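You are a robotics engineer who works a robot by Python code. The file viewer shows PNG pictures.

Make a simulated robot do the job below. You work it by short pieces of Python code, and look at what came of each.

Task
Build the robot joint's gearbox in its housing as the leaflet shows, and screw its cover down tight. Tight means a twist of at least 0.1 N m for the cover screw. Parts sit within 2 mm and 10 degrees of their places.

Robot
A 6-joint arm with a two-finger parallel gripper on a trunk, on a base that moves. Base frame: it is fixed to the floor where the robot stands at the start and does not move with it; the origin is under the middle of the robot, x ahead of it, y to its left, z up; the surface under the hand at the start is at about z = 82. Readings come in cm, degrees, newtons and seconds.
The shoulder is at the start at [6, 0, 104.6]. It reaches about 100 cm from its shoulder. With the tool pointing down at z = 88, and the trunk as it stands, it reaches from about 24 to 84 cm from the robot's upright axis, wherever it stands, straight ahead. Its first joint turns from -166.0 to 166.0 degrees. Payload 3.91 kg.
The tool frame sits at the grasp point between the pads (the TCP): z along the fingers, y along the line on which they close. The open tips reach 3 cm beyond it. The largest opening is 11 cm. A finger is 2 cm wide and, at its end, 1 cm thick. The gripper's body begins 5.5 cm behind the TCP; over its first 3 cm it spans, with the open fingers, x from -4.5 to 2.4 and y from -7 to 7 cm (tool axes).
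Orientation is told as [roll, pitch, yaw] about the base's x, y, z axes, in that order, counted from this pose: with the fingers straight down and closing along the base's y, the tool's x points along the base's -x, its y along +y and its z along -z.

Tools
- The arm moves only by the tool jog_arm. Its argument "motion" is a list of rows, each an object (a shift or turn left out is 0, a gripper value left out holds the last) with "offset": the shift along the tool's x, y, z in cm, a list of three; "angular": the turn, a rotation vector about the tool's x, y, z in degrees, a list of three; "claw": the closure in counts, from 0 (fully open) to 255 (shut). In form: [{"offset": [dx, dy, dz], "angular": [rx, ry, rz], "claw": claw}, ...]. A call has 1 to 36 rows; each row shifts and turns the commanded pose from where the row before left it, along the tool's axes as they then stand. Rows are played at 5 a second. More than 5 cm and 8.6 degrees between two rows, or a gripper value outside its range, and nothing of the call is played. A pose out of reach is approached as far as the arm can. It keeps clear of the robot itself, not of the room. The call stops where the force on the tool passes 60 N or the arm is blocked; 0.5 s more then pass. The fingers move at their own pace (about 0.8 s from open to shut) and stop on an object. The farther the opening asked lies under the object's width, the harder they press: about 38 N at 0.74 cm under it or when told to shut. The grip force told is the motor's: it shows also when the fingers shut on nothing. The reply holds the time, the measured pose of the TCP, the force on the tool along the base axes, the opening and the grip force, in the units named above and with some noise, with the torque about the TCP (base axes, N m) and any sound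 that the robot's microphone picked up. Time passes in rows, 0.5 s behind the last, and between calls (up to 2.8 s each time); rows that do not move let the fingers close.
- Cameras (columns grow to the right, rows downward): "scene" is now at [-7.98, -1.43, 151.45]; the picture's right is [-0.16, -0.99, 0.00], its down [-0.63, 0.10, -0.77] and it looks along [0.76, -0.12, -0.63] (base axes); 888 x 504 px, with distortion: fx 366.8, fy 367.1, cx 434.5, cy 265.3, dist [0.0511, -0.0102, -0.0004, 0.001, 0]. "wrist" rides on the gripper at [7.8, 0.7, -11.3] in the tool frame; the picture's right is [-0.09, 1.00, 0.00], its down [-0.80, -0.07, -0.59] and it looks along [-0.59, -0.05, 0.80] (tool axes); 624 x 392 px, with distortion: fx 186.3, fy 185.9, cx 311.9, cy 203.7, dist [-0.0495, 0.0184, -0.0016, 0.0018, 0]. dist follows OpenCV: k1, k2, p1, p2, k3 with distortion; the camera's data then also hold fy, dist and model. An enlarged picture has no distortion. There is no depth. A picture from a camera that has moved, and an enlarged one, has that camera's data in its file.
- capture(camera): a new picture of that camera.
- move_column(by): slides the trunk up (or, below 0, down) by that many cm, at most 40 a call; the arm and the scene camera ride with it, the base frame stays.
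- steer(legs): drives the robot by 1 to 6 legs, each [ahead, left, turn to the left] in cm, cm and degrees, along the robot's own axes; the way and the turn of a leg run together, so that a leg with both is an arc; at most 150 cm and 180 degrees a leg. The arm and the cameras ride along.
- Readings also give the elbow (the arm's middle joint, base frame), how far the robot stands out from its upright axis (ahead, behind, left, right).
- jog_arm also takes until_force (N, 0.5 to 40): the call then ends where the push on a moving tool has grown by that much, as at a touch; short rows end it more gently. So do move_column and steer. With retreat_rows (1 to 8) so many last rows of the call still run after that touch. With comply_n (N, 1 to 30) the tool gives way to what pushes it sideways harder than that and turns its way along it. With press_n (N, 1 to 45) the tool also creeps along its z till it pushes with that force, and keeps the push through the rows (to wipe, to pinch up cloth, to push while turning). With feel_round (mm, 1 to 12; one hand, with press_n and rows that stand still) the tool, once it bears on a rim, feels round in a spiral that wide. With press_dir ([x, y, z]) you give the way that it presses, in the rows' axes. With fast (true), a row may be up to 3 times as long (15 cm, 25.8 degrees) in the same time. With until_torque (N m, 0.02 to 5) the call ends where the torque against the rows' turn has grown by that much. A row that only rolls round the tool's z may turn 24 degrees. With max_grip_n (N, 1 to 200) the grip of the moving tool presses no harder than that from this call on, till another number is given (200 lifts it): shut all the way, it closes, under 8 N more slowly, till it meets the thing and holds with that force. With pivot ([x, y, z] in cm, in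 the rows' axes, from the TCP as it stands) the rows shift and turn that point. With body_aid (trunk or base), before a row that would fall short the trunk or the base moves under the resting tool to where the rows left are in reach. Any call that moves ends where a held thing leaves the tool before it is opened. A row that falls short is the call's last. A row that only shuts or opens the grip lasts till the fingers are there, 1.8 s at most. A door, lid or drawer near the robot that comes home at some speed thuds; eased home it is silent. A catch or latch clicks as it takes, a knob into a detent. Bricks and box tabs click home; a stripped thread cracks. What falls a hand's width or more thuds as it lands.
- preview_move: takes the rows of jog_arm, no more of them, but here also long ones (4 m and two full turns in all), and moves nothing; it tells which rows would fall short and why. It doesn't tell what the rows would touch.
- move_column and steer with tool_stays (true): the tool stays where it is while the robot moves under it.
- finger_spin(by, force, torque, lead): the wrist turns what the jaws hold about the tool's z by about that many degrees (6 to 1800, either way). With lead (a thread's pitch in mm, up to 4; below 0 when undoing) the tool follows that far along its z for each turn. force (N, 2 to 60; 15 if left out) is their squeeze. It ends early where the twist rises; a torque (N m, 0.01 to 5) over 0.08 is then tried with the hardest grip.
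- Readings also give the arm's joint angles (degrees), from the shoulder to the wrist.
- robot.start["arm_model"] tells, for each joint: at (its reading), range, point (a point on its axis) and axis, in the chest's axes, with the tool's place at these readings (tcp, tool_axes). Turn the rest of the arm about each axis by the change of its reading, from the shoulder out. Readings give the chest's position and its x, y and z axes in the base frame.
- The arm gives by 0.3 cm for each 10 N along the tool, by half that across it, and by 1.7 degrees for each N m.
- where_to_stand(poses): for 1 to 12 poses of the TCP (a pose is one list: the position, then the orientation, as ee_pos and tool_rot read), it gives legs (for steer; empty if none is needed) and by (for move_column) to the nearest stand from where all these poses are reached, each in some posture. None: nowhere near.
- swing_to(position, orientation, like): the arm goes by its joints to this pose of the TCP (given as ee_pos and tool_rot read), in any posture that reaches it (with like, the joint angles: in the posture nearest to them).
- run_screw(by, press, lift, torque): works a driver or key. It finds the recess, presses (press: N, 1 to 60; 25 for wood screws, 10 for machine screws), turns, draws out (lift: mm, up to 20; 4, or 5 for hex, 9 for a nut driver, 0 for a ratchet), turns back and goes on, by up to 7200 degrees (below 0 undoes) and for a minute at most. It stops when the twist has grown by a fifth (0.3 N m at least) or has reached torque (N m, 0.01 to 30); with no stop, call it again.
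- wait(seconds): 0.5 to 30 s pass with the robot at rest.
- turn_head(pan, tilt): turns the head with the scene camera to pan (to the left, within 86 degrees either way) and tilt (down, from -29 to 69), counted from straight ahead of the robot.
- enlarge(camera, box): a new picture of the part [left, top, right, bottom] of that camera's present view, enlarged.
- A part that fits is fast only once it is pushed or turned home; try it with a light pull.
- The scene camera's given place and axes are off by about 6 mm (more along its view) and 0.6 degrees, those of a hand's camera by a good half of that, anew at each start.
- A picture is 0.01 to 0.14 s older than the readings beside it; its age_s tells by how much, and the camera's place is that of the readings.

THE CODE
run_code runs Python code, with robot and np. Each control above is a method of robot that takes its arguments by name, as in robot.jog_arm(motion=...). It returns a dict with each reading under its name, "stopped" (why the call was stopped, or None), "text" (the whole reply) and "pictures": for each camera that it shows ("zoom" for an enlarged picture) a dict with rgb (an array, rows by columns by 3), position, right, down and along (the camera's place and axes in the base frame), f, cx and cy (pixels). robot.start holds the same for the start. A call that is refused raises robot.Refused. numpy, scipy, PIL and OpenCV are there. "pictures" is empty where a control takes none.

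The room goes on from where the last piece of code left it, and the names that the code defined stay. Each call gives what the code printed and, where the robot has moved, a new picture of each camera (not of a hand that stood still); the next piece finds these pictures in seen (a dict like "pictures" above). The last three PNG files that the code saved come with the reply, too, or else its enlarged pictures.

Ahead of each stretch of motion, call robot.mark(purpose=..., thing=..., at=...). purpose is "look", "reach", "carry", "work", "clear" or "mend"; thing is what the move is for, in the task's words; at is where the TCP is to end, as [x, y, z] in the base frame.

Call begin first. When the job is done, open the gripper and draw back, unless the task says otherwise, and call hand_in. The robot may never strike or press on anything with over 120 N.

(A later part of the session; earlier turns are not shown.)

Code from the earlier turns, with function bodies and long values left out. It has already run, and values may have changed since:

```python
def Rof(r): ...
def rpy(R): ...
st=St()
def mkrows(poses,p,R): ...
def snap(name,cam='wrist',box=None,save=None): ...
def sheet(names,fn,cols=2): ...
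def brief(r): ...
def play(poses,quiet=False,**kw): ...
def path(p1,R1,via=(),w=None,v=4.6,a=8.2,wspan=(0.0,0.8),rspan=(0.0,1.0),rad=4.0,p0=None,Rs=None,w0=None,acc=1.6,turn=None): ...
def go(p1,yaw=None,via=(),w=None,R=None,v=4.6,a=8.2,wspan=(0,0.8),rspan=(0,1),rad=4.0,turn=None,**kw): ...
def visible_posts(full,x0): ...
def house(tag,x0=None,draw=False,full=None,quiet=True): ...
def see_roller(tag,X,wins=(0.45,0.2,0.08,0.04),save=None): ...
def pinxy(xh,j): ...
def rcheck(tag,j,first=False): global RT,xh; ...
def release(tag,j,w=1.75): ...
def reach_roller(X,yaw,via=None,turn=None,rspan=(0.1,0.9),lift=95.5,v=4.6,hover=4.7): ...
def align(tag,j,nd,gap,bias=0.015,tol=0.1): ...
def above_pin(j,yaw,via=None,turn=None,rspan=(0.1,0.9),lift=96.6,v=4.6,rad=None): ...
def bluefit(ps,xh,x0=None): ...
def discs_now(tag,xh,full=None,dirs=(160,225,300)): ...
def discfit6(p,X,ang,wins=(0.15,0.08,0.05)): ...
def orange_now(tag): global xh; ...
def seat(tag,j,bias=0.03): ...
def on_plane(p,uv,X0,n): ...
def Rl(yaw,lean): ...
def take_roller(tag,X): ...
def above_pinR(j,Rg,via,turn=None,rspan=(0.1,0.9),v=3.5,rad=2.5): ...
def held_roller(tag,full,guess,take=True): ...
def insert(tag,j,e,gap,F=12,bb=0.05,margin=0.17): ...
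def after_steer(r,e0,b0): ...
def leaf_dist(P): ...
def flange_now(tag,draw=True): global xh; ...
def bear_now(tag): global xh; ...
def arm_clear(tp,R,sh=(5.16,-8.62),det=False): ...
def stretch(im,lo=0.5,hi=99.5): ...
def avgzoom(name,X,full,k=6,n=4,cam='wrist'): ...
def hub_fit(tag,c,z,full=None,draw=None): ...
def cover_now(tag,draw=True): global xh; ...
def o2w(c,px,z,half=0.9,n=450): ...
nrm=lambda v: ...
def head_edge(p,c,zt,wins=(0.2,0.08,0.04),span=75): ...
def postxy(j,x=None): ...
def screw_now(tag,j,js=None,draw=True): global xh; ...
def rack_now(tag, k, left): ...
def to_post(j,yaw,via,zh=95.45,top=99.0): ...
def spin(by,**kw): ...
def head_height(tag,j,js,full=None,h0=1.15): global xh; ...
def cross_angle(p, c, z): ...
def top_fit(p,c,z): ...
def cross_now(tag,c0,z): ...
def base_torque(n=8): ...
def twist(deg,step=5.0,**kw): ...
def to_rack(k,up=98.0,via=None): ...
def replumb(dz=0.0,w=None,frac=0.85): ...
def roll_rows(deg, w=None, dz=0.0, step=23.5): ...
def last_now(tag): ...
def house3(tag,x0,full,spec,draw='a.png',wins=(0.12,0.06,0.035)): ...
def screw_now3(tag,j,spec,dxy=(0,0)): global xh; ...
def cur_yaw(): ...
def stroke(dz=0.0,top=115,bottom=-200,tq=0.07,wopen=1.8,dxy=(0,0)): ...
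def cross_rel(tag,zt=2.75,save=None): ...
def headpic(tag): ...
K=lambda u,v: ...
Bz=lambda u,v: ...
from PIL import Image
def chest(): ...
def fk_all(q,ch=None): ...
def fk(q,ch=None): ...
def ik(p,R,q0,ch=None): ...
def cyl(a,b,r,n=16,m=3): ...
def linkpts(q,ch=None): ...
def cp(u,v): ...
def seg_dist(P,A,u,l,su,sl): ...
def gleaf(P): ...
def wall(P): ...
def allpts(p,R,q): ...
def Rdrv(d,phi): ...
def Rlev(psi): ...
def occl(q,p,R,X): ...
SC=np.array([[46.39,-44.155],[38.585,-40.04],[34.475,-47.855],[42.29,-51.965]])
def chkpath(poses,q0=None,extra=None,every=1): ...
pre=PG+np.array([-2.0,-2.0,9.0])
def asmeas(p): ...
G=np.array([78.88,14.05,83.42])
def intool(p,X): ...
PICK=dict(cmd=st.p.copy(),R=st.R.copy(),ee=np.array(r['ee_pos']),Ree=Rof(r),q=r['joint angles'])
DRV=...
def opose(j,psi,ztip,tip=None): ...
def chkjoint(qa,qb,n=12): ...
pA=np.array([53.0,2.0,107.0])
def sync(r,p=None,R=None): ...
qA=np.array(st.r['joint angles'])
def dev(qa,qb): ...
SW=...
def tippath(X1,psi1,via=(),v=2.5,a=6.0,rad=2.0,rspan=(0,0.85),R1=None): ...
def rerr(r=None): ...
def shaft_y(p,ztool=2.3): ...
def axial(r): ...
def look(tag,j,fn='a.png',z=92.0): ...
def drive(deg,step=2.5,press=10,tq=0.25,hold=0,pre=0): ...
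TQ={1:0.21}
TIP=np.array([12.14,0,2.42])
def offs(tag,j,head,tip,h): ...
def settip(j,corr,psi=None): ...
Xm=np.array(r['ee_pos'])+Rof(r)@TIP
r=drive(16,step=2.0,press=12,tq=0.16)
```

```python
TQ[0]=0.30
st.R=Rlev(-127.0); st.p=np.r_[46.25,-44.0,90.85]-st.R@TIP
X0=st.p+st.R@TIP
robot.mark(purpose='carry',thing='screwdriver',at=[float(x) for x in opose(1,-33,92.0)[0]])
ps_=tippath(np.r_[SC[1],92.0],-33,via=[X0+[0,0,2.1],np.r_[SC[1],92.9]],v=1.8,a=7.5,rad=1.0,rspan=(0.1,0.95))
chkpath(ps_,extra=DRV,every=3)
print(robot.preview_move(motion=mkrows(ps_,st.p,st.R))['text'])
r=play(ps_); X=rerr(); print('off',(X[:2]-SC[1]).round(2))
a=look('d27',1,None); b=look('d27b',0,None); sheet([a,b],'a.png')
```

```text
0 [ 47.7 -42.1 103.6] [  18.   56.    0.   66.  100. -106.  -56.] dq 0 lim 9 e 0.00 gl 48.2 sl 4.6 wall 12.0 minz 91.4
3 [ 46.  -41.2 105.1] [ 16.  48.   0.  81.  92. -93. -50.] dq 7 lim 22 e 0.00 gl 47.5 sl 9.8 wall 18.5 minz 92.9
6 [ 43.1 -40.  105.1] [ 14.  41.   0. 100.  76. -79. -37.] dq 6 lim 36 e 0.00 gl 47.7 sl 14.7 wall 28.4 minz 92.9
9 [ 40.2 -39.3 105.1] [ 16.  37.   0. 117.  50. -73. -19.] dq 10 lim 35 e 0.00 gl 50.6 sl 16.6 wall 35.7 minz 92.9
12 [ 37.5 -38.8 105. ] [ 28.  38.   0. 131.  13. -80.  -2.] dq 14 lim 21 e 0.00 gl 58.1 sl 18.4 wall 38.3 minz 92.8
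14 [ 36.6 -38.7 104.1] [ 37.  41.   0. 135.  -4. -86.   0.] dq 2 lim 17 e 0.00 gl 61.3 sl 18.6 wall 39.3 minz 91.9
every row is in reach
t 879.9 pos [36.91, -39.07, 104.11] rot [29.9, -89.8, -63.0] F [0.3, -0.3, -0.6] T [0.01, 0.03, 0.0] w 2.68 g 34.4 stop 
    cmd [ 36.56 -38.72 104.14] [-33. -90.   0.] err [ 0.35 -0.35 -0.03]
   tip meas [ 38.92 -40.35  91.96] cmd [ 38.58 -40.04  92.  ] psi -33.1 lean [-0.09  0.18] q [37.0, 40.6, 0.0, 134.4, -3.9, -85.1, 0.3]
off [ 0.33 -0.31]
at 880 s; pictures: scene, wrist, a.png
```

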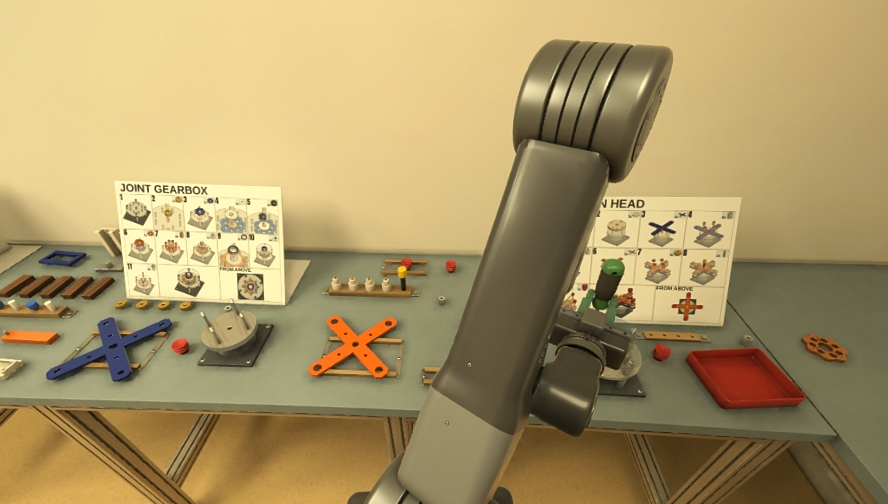

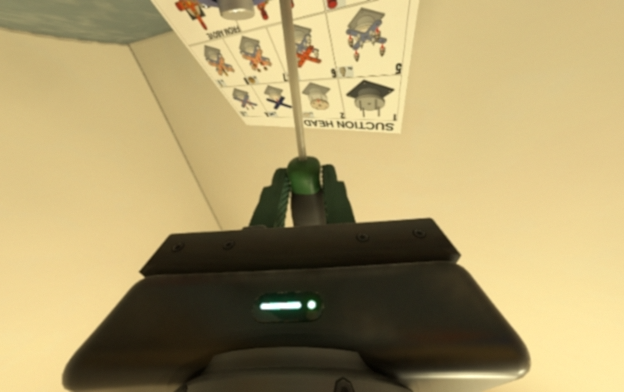

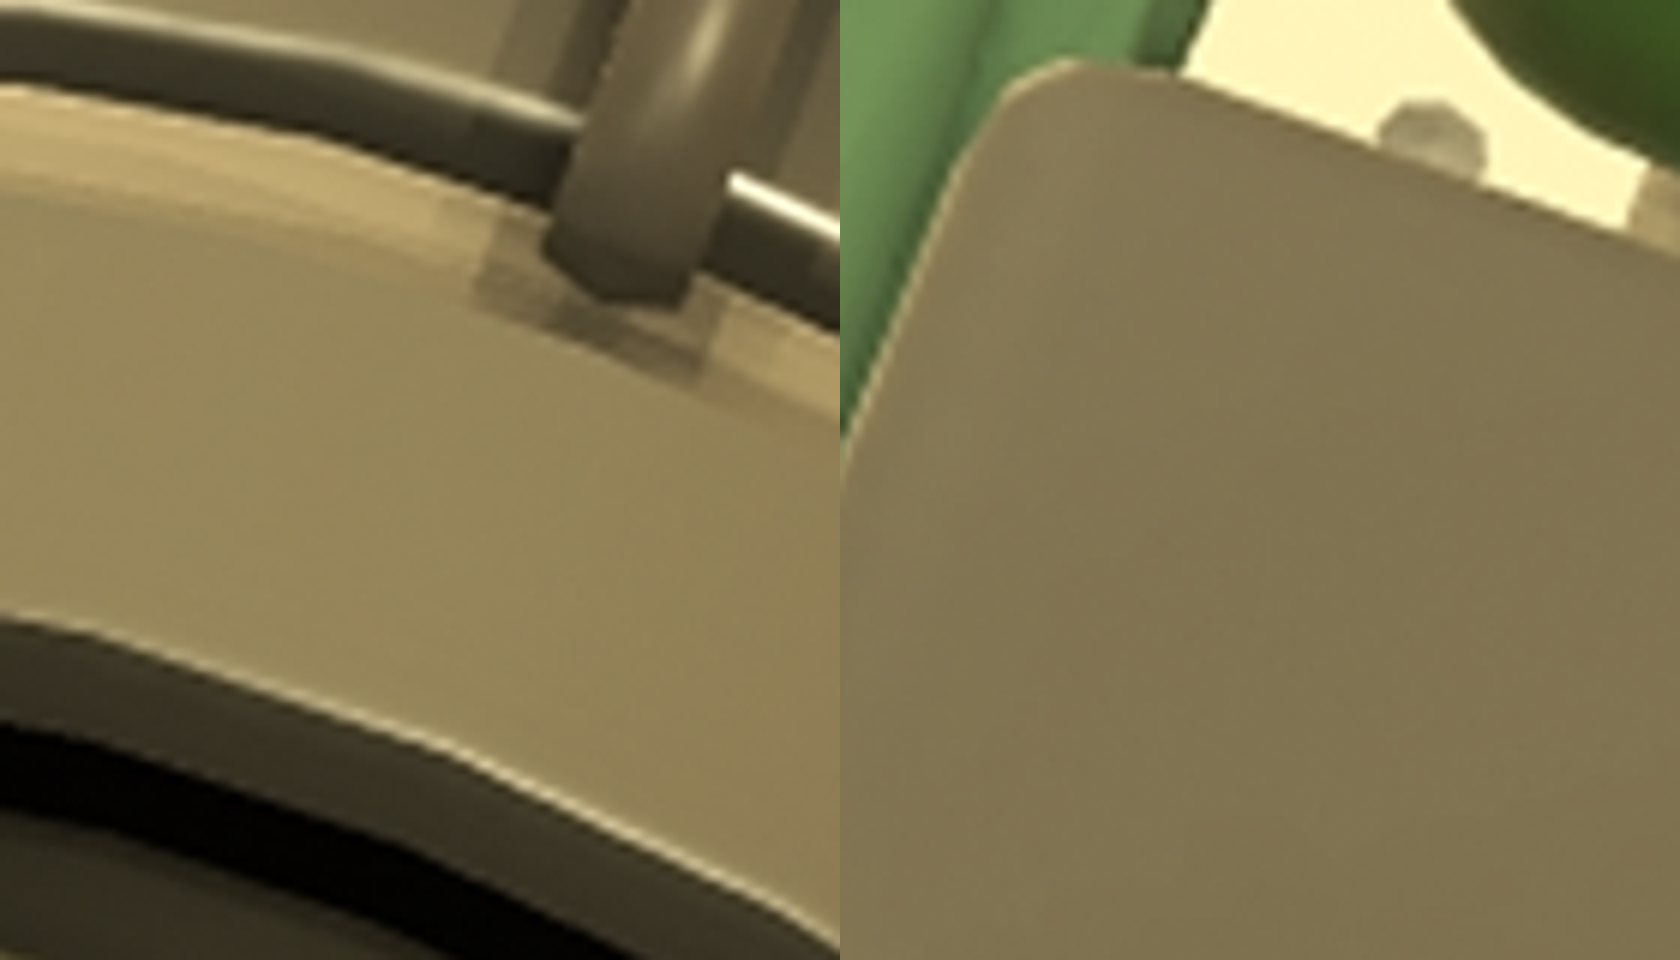

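```python
robot.mark(purpose='work',thing='cover screw',at=[float(x) for x in opose(1,-50,91.2)[0]])
r=settip(1,np.array([-0.23,0.26]))
Xm=np.array(r['ee_pos'])+Rof(r)@TIP
if r['stopped'] and 91.15<Xm[2]<91.48:
    r=drive(18,step=2.0,press=12,tq=0.3,pre=2)
```

```text
t 881.5 pos [36.46, -38.76, 103.53] rot [-138.4, -89.9, 105.1] F [0.5, 0.1, -0.7] T [0.08, 0.03, -0.02] w 2.68 g 34.0 stop stopped in row 5: the force on the tool changed by as much as was asked; the commanded pose now lies on the row's line, as far along as the tool got
    cmd [ 36.33 -38.46 103.53] [-33. -90.   0.] err [ 0.13 -0.3   0.  ]
   tip meas [ 38.49 -40.11  91.39] cmd [ 38.35 -39.78  91.39] psi -33.3 lean [ 0.03 -0.1 ] q [37.0, 42.2, 0.0, 134.9, -3.7, -87.2, 0.1]
   off [-0.1  -0.07]
t 884.1 F [-0.1, -0.5, 11.3] T [-0.26, -0.04, 0.01] axial 0.023 w 2.68 stop: None
   tip meas [ 38.57 -40.3   91.37] cmd [ 38.57 -40.3   91.37] psi -51.2 lean [ 0.37 -1.25] q [21.3, 41.8, 0.0, 129.3, 30.1, -83.5, -4.9]
at 884 s; pictures: scene, wrist
```

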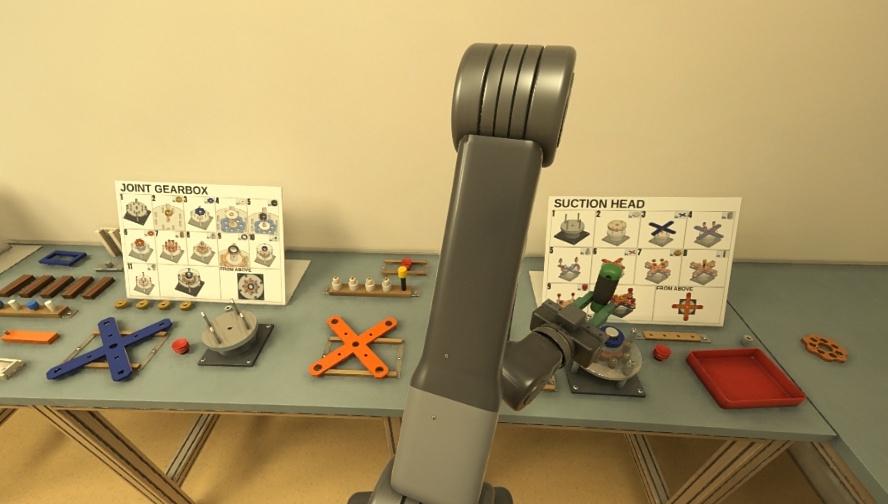

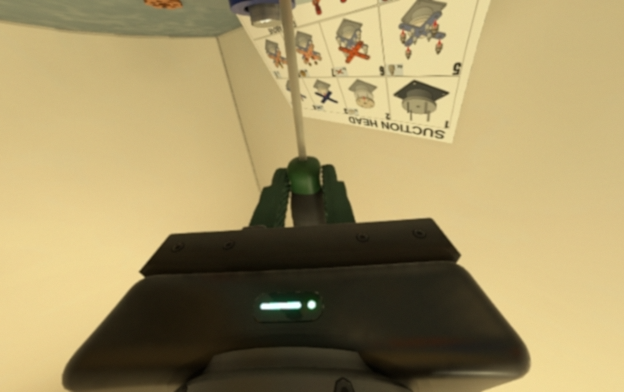

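```python
robot.mark(purpose='mend',thing='cover screw',at=[float(x) for x in opose(1,-35,91.2)[0]])
st.R=Rlev(-51.0); st.p=np.r_[38.49,-40.11,91.05]-st.R@TIP
X0=st.p+st.R@TIP
ps_=tippath(np.r_[SC[1]+[0.06,0.03],91.85],-35,via=[X0+[0,0,0.75]],v=0.4,a=5,rad=0.1,rspan=(0.5,1.0))
r=play(ps_); X=rerr(); print('off',(X[:2]-SC[1]).round(2))
Xs=[X]
for i in range(2):
    r=robot.wait(seconds=0.5); st.r=r; Xs.append(np.array(r['ee_pos'])+Rof(r)@TIP)
print(np.array(Xs)-np.r_[SC[1],0])
```

```text
t 885.9 pos [36.8, -38.53, 103.93] rot [-177.2, -89.5, 141.8] F [-0.8, -0.7, -0.8] T [0.01, 0.03, 0.05] w 2.68 g 34.1 stop 
    cmd [ 36.66 -38.62 103.99] [-35. -90.   0.] err [ 0.14  0.09 -0.06]
   tip meas [ 38.86 -40.    91.81] cmd [ 38.65 -40.01  91.85] psi -35.4 lean [ 0.39 -0.31] q [34.2, 41.5, 0.0, 134.5, 1.2, -86.5, -0.1]
off [0.27 0.04]
[[ 0.27  0.04 91.81]
 [ 0.24  0.07 91.81]
 [ 0.28  0.03 91.82]]
at 887 s; pictures: scene, wrist
```

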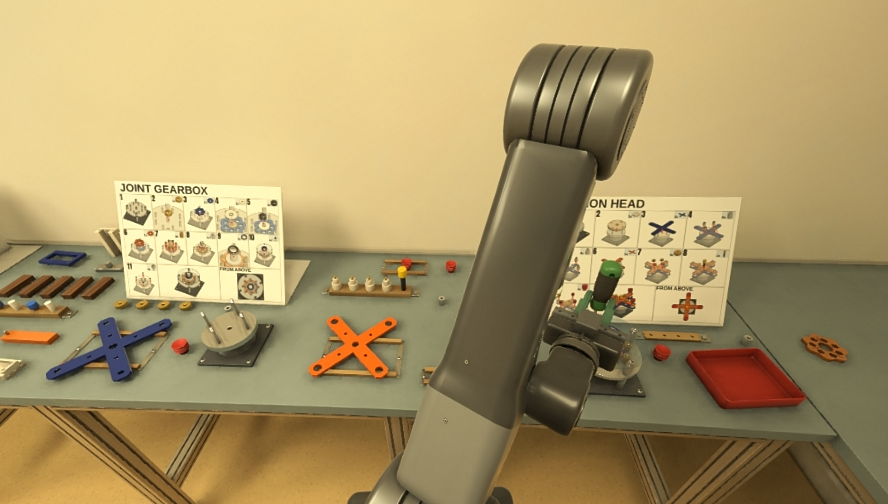

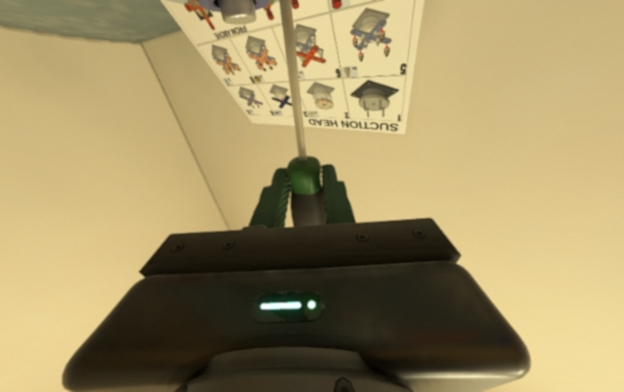

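```python
robot.mark(purpose='work',thing='cover screw',at=[float(x) for x in opose(1,-50,91.2)[0]])
r=settip(1,np.array([-0.10,-0.01]))
```

```text
t 888.2 pos [36.68, -38.55, 103.5] rot [-177.3, -89.7, 142.0] F [-0.5, 0.3, -1.1] T [0.02, 0.01, 0.01] w 2.68 g 34.7 stop stopped in row 4: the force on the tool changed by as much as was asked; the commanded pose now lies on the row's line, as far along as the tool got
    cmd [ 36.56 -38.63 103.5 ] [-35. -90.   0.] err [0.12 0.08 0.  ]
   tip meas [ 38.71 -39.99  91.37] cmd [ 38.54 -40.02  91.36] psi -35.3 lean [ 0.24 -0.18] q [34.2, 42.4, 0.0, 134.7, 1.3, -87.5, -0.1]
   off [0.12 0.05]
at 888 s; pictures: scene, wrist
```

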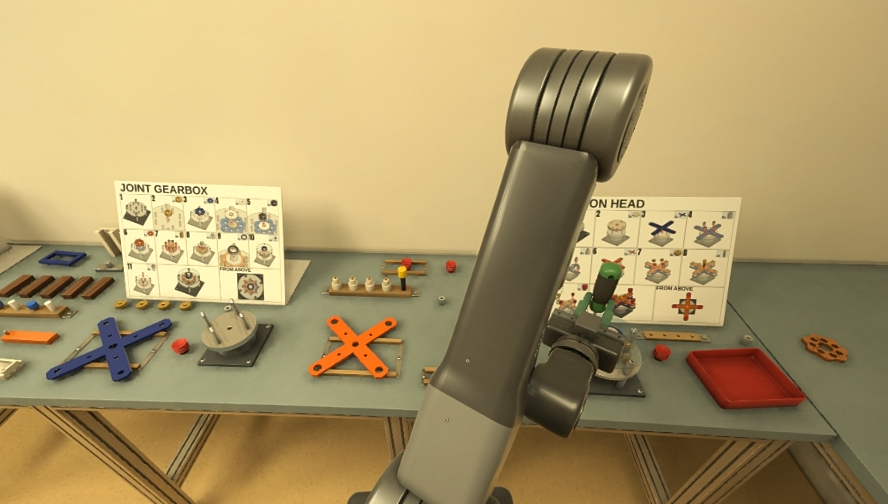

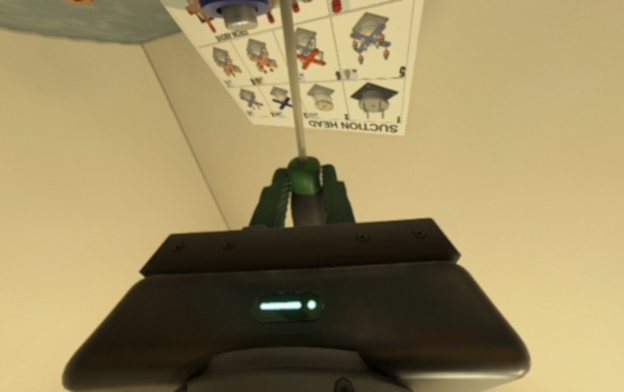

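```python
r=drive(16,step=2.0,press=12,tq=0.3,pre=2)
```

```text
t 891.5 F [0.0, -1.3, 13.8] T [-0.38, -0.11, 0.12] axial 0.143 w 2.68 stop: None
   tip meas [ 38.69 -40.15  91.28] cmd [ 38.69 -40.15  91.28] psi -51.0 lean [ 0.54 -1.4 ] q [20.9, 43.0, 0.0, 129.1, 30.1, -84.8, -4.4]
at 892 s; pictures: scene, wrist
```

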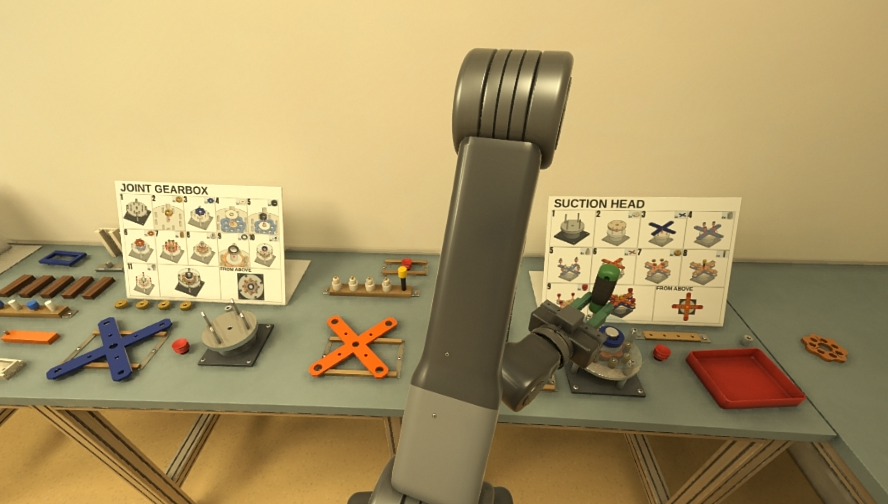

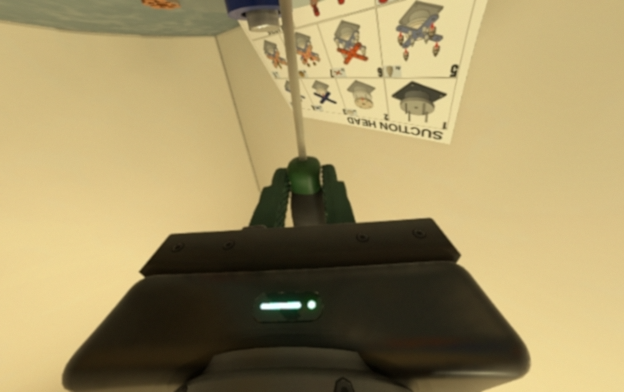

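```python
r=drive(34,step=2.5,press=12,tq=0.2)
look('d28',1)
```

```text
t 895.5 F [-1.0, 0.0, -2.0] T [0.07, 0.14, 0.03] axial 0.055 w 2.68 stop: stopped in row 10: the torque grew by the amount asked; the commanded pose is now the measured one
   tip meas [ 38.86 -40.09  91.08] cmd [ 38.86 -40.09  91.08] psi -73.3 lean [ 0.29 -0.74] q [12.9, 40.8, 0.0, 116.9, 61.9, -79.9, -19.5]
at 896 s; pictures: scene, wrist, a.png
```

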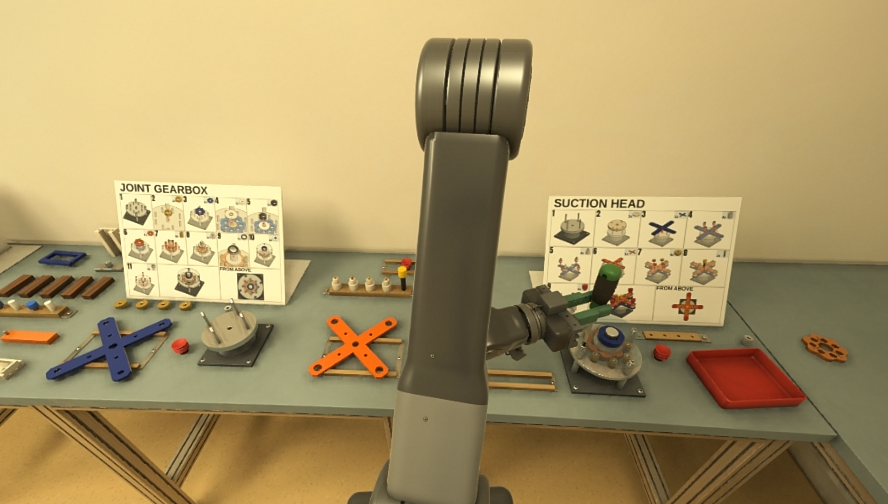

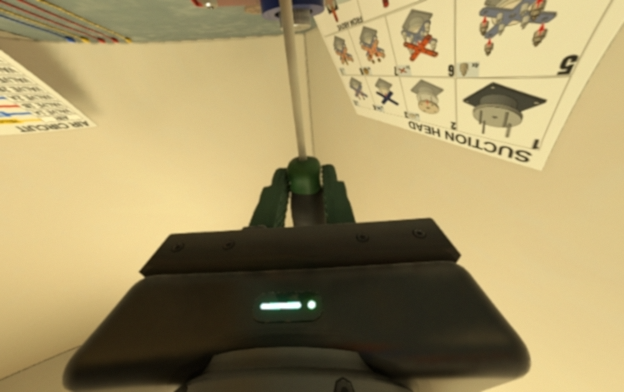

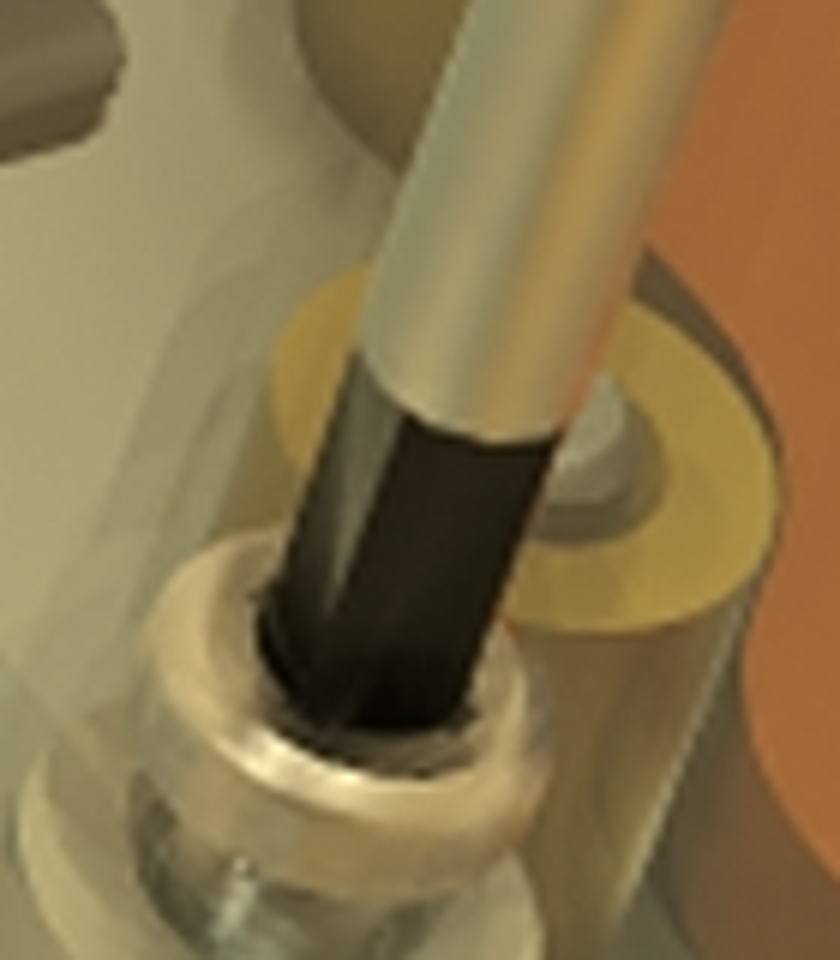

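```python
r=drive(8,step=1.0,press=12,tq=0.36,pre=3)
look('d29',1)
```

```text
t 898.9 F [-1.7, 0.3, 11.0] T [-0.12, 0.24, 0.23] axial 0.277 w 2.68 stop: None
   tip meas [ 38.73 -40.27  91.12] cmd [ 38.73 -40.27  91.12] psi -80.6 lean [-0.05 -1.5 ] q [11.9, 41.9, 0.0, 112.1, 70.1, -82.2, -24.6]
at 899 s; pictures: scene, wrist, a.png
```

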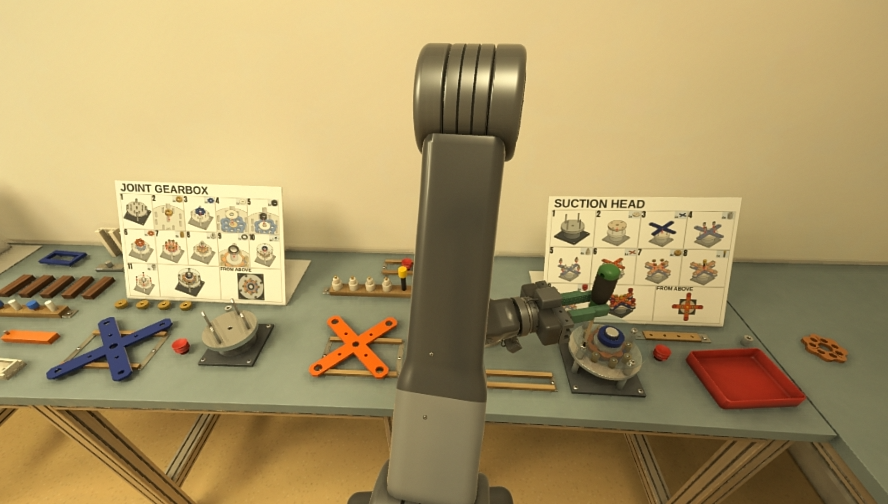

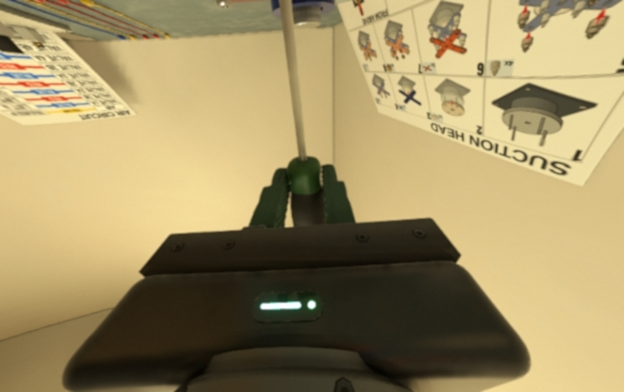

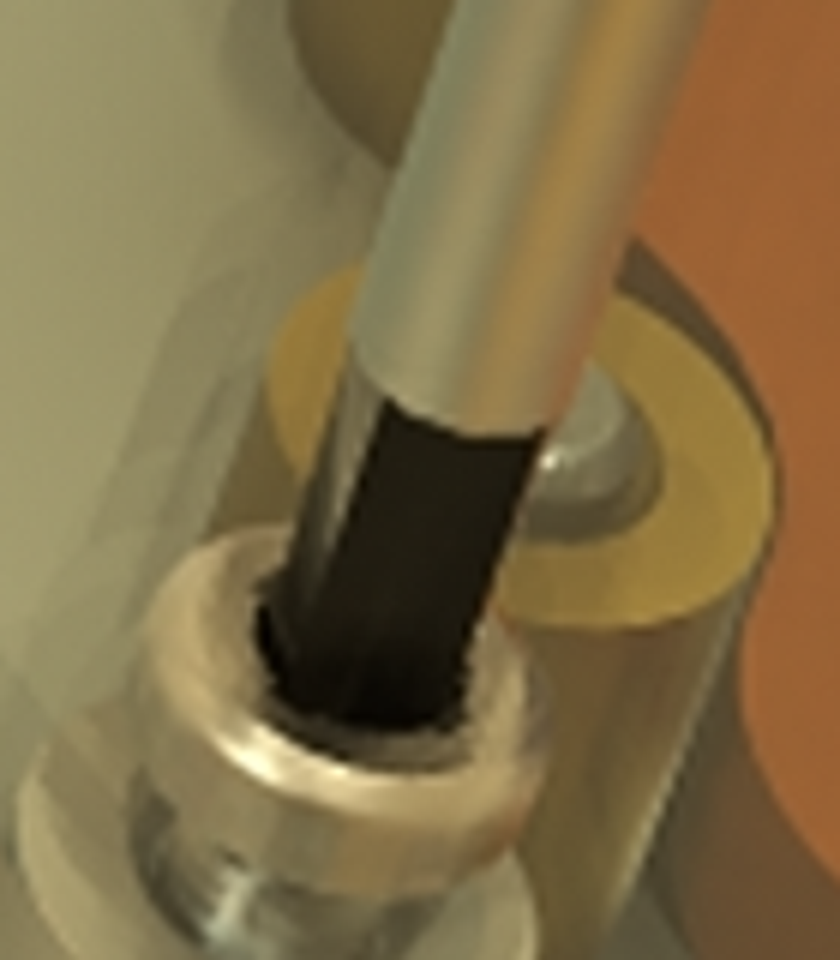

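```python
TQ[1]=0.25
st.R=Rlev(-81.3); st.p=np.r_[38.75,-40.05,90.85]-st.R@TIP
X0=st.p+st.R@TIP
robot.mark(purpose='carry',thing='screwdriver',at=[float(x) for x in PICK['ee']])
Xe=SW[0]+SW[1]@TIP
ps_=tippath(Xe,-55,via=[X0+[0,0,3.5]],v=2.5,a=7,rad=2.0,rspan=(0.2,1.0))
qq=chkpath(ps_,extra=DRV,every=2)
r=play(ps_); rerr()
sf=snap('d30s','scene'); pz=avgzoom('d30z',[40.44,-46,89],sf,k=5,n=3,cam='scene'); Image.fromarray(pz['rgb']).save('a.png')
chkjoint(np.array(r['joint angles']),qA,6)
r=robot.swing_to(position=[float(x) for x in pA],orientation=[float(x) for x in rpy(PICK['R'])],like=[float(x) for x in qA])
sync(r,pA,PICK['R']); print(r['text'])
wf=snap('d31','wrist'); pz=avgzoom('d31h',st.p+st.R@[0,0,2],wf,k=3,n=2); sheet(['d6h','d31h'],'b.png')
pz=snap('d31t','wrist',[230,0,386,98]); sheet(['d6t','d31t'],'c.png')
```

```text
0 [ 38.4 -37.7 104.4] [ 12.  39.   0. 111.  72. -80. -28.] dq 3 lim 35 e 0.00 gl 47.5 sl 18.5 wall 34.8 minz 92.2
2 [ 38.7 -35.5 108. ] [ 10.  31.   0. 117.  66. -75. -29.] dq 4 lim 35 e 0.00 gl 48.6 sl 19.8 wall 37.7 minz 95.8
4 [ 39.4 -32.1 110.4] [  6.  23.   0. 122.  58. -70. -29.] dq 4 lim 30 e 0.00 gl 49.6 sl 20.4 wall 37.0 minz 98.2
5 [ 39.7 -31.1 111.1] [  5.  21.   0. 124.  56. -68. -29.] dq 2 lim 28 e 0.00 gl 50.2 sl 20.7 wall 36.8 minz 98.9
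t 901.3 pos [39.54, -30.94, 110.78] rot [-169.8, -88.9, 114.8] F [-0.6, -0.4, -0.7] T [0.02, -0.01, -0.01] w 2.68 g 34.1 stop 
    cmd [ 39.65 -31.07 111.14] [-55. -90.   0.] err [-0.11  0.13 -0.36]
   tip meas [ 41.03 -33.13  98.69] cmd [ 41.04 -33.06  99.  ] psi -55.0 lean [ 0.46 -1.  ] q [4.1, 22.1, 0.0, 124.5, 55.3, -70.7, -27.1]
0.00 [ 39.4 -30.9 111. ] tip [ 40.9 -33.1  98.9] gl 49.9 sl 20.7 wall 38.7 minz 98.8 overH None
0.17 [ 49.2 -24.4 108.6] tip [ 48.8 -25.4  96.2] gl 46.8 sl 16.9 wall 27.2 minz 96.2 overH None
0.33 [ 55.4 -15.9 106.7] tip [ 52.8 -17.6  94.7] gl 42.4 sl 21.0 wall 19.9 minz 94.7 overH None
0.50 [ 57.8  -7.7 105.3] tip [ 53.6 -11.8  94.4] gl 32.4 sl 26.1 wall 17.8 minz 94.4 overH None
0.67 [ 57.2  -1.7 104.4] tip [52.7 -8.9 95.4] gl 24.7 sl 29.2 wall 19.9 minz 95.5 overH None
0.83 [ 55.1   1.4 104.7] tip [51.5 -8.6 98.4] gl 21.9 sl 30.4 wall 23.7 minz 98.5 overH None
1.00 [ 52.6   2.  106.8] tip [ 50.7  -9.9 103.8] gl 24.0 sl 30.9 wall 26.0 minz 103.1 overH None
time_s: 905.0
ee_pos: [52.98, 1.87, 106.91]
tool_rot: [-8.1, -3.5, 79.3]
ft_force: [-0.2, 0.0, -0.5]
torque: [0.0, 0.03, 0.0]
width: 2.68
gripper_force: 34.1
joint angles: [-20.9, 25.2, 0.0, 87.4, -1.6, 58.6, -57.4]
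elbow: [18.17, -3.8, 145.46]
trunk travel left (down, up): [-46.1, 7.9]
robot x, y, heading: [-0.84, -8.59, -0.2]
stands out: [58.8, 28.0, 28.0, 28.0]
chest position: [-0.61, -8.8, 104.68]
chest axes: [[1.0, 0.0001, -0.0009], [-0.0001, 1.0, -0.0004], [0.0009, 0.0004, 1.0]]
head pan, tilt: [-2.1, 38.9]
at 905 s; pictures: scene, wrist, a.png, b.png, c.png
```

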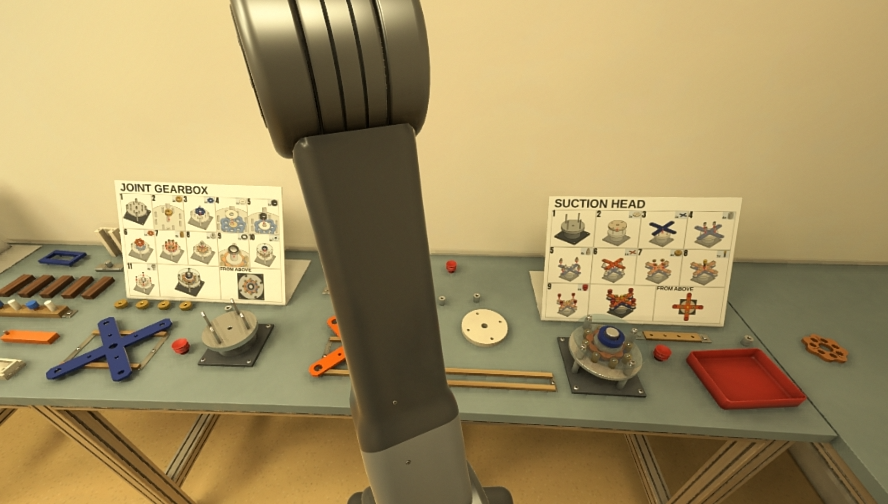

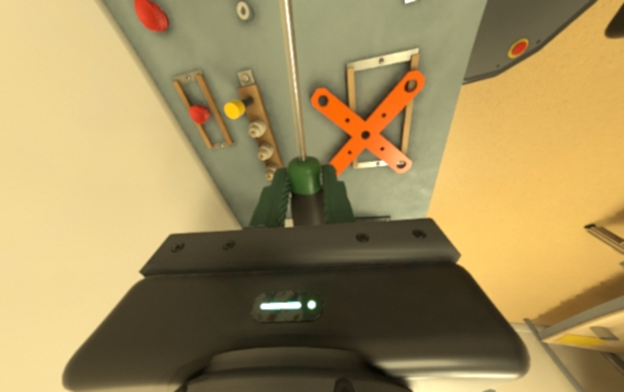

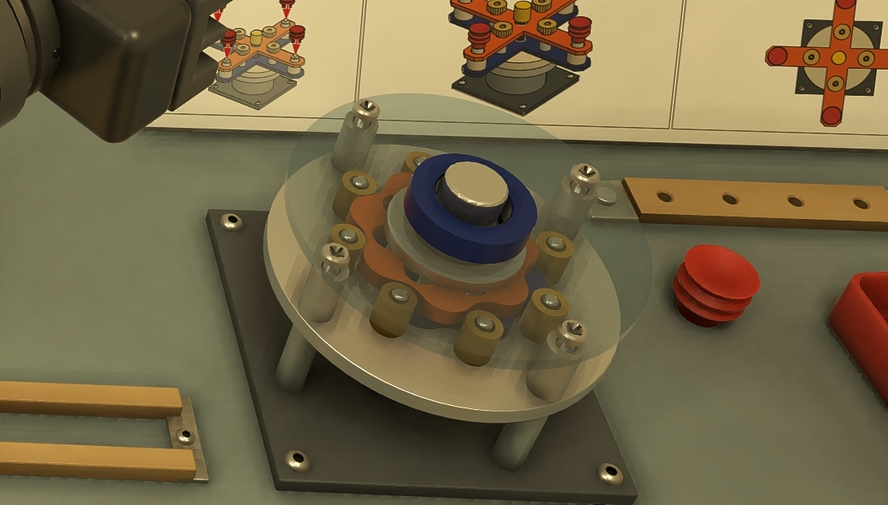

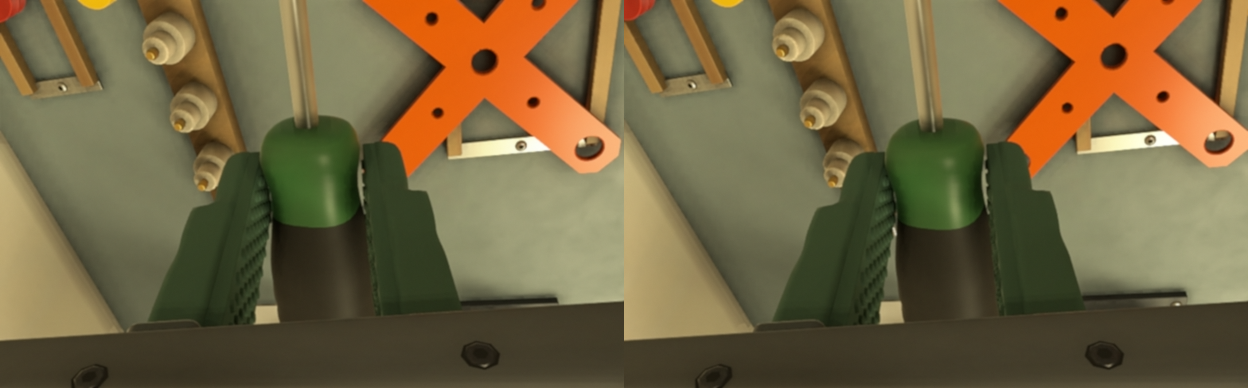

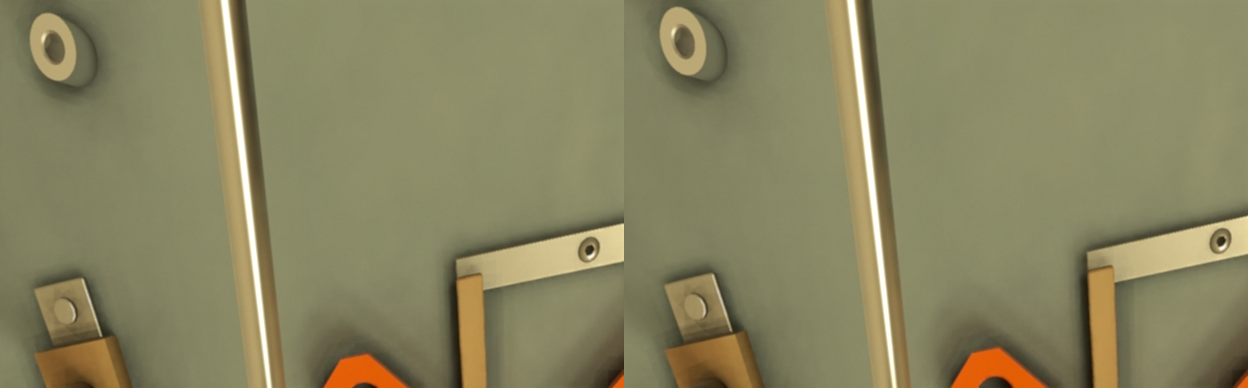

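```python
RP=PICK['R']; PT=PICK['ee']+np.array([-0.25,-0.1,0])
p1=PT-RP[:,2]*1.5
ps_=path(p1,RP,via=[PT+np.array([-2.8,-2.6,11.5]),PT-RP[:,2]*4.5],rad=6,v=4.0)
chkpath(ps_,extra=DRV,every=2)
r=play(ps_)
wf=snap('d32','wrist')
```

```text
0 [ 54.    2.4 106.5] [-21.  27.   0.  86.  -2.  59. -57.] dq 2 lim 56 e 0.00 gl 22.6 sl 30.7 wall 24.5 minz 102.9
2 [ 59.2   4.6 104.2] [-21.  35.   0.  77.  -2.  59. -57.] dq 5 lim 56 e 0.00 gl 17.2 sl 30.9 wall 19.5 minz 100.5
4 [ 65.5   7.1 101.4] [-21.  45.   0.  66.  -2.  61. -57.] dq 6 lim 54 e 0.00 gl 11.7 sl 32.6 wall 13.5 minz 97.7
6 [71.7  9.7 98.5] [-21.  55.   0.  51.  -2.  65. -57.] dq 7 lim 49 e 0.00 gl 8.3 sl 35.7 wall 7.5 minz 94.9
8 [76.4 12.3 93.8] [-22.  65.   0.  38.  -2.  68. -56.] dq 6 lim 36 e 0.00 gl 6.8 sl 39.6 wall 3.1 minz 90.1
10 [77.9 13.8 88.1] [-23.  72.   0.  34.  -2.  66. -56.] dq 3 lim 32 e 0.00 gl 2.6 sl 41.4 wall 1.7 minz 84.4
11 [78.  13.8 86.9] [-23.  73.   0.  33.  -2.  65. -56.] dq 1 lim 31 e 0.00 gl 1.9 sl 41.6 wall 1.5 minz 83.2
t 908.4 pos [78.09, 13.89, 86.9] rot [-8.1, -3.3, 79.4] F [-0.8, 0.2, -0.7] T [-0.01, -0.03, 0.03] w 2.68 g 33.9 stop 
    cmd [78.05 13.83 86.89] [-8.   -3.26 79.2 ] err [0.04 0.06 0.01]
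at 908 s; pictures: scene, wrist
```

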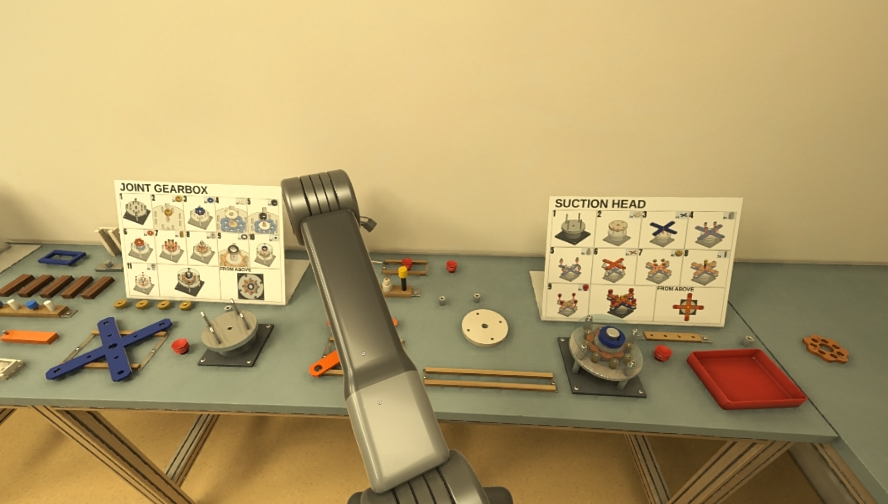

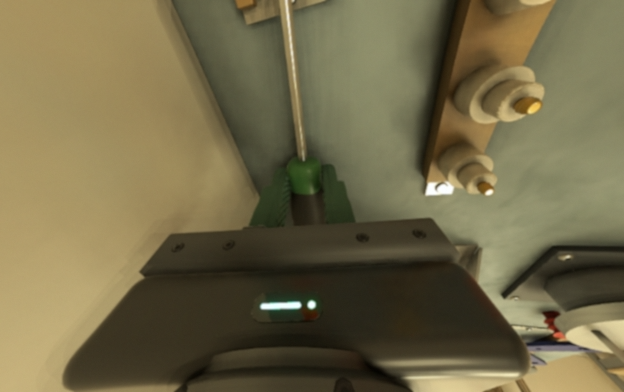

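```python
r=go(PT+np.array([0.12,0.0,-0.3]),via=[PT+np.array([0.12,0,0.6])],v=0.3,rad=0.3,until_force=3.5)
wf=snap('d33','wrist'); pz=snap('d33t','wrist',[230,0,386,98]); sheet(['d5t','d33t'],'a.png')
```

```text
t 910.4 pos [78.43, 13.84, 85.61] rot [-8.0, -3.4, 79.3] F [-1.1, 0.7, 0.4] T [0.03, -0.03, 0.0] w 2.68 g 34.5 stop stopped in row 7: the force on the tool changed by as much as was asked; the commanded pose now lies on the row's line, as far along as the tool got
    cmd [78.39 13.87 85.61] [-8.   -3.26 79.2 ] err [ 0.04 -0.03  0.  ]
at 910 s; pictures: scene, wrist, a.png
```

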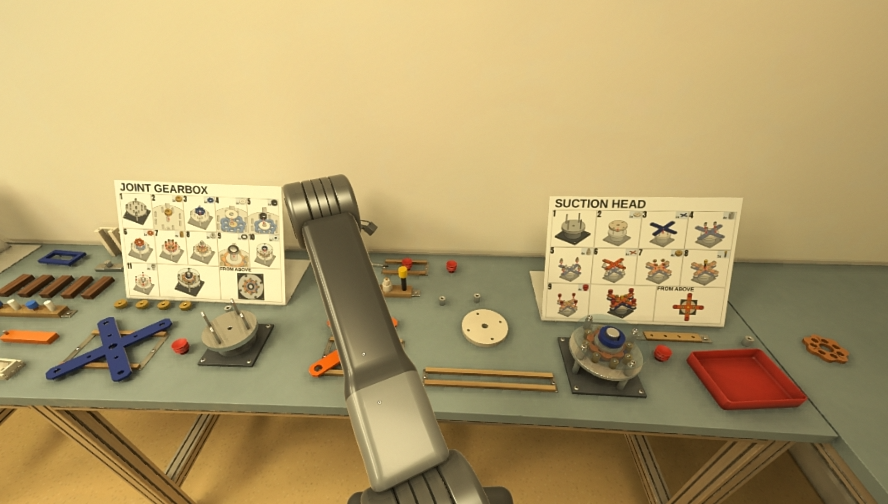

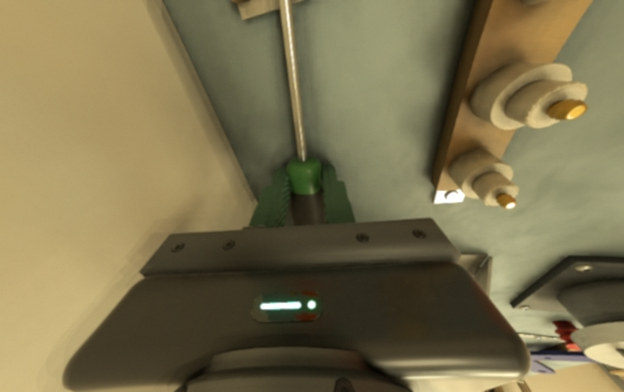

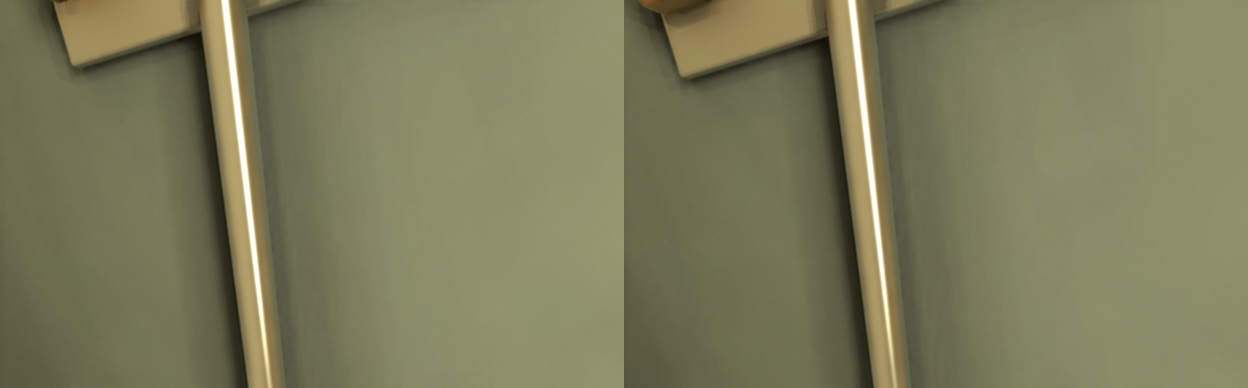

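```python
robot.mark(purpose='clear',thing='screwdriver',at=[float(x) for x in pre])
r=play([(st.p.copy(),st.R.copy(),w_) for w_ in (2.6,3.0,3.4,3.6)])
ps_=path(pre,st.R,via=[st.p-st.R[:,2]*3.5],w=4.3,v=2.5,rad=2,wspan=(0.1,0.8))
r=play(ps_)
wf=snap('d34','wrist')
pz=avgzoom('d34h',G,wf,k=3,n=3); sheet(['d2h','d34h'],'a.png')
pz=avgzoom('d34t',[76.17,1.83,82.7],wf,k=8,n=3); sheet(['d2t','d34t'],'b.png')
```

```text
t 911.5 pos [78.49, 13.91, 85.64] rot [-7.9, -3.2, 79.3] F [-0.4, -0.5, 0.2] T [-0.01, -0.02, 0.02] w 3.63 g 0.0 stop 
    mean force: [-0.01, -0.24, -0.23]
    cmd [78.39 13.87 85.61] [-8.   -3.26 79.2 ] err [0.1  0.04 0.03]
t 913.2 pos [75.7, 11.65, 94.71] rot [-7.9, -3.2, 79.3] F [0.2, 0.5, -0.4] T [0.02, 0.01, -0.03] w 4.31 g 0.1 stop 
    cmd [75.91 11.68 94.69] [-8.   -3.26 79.2 ] err [-0.21 -0.03  0.02]
at 913 s; pictures: scene, wrist, a.png, b.png
```

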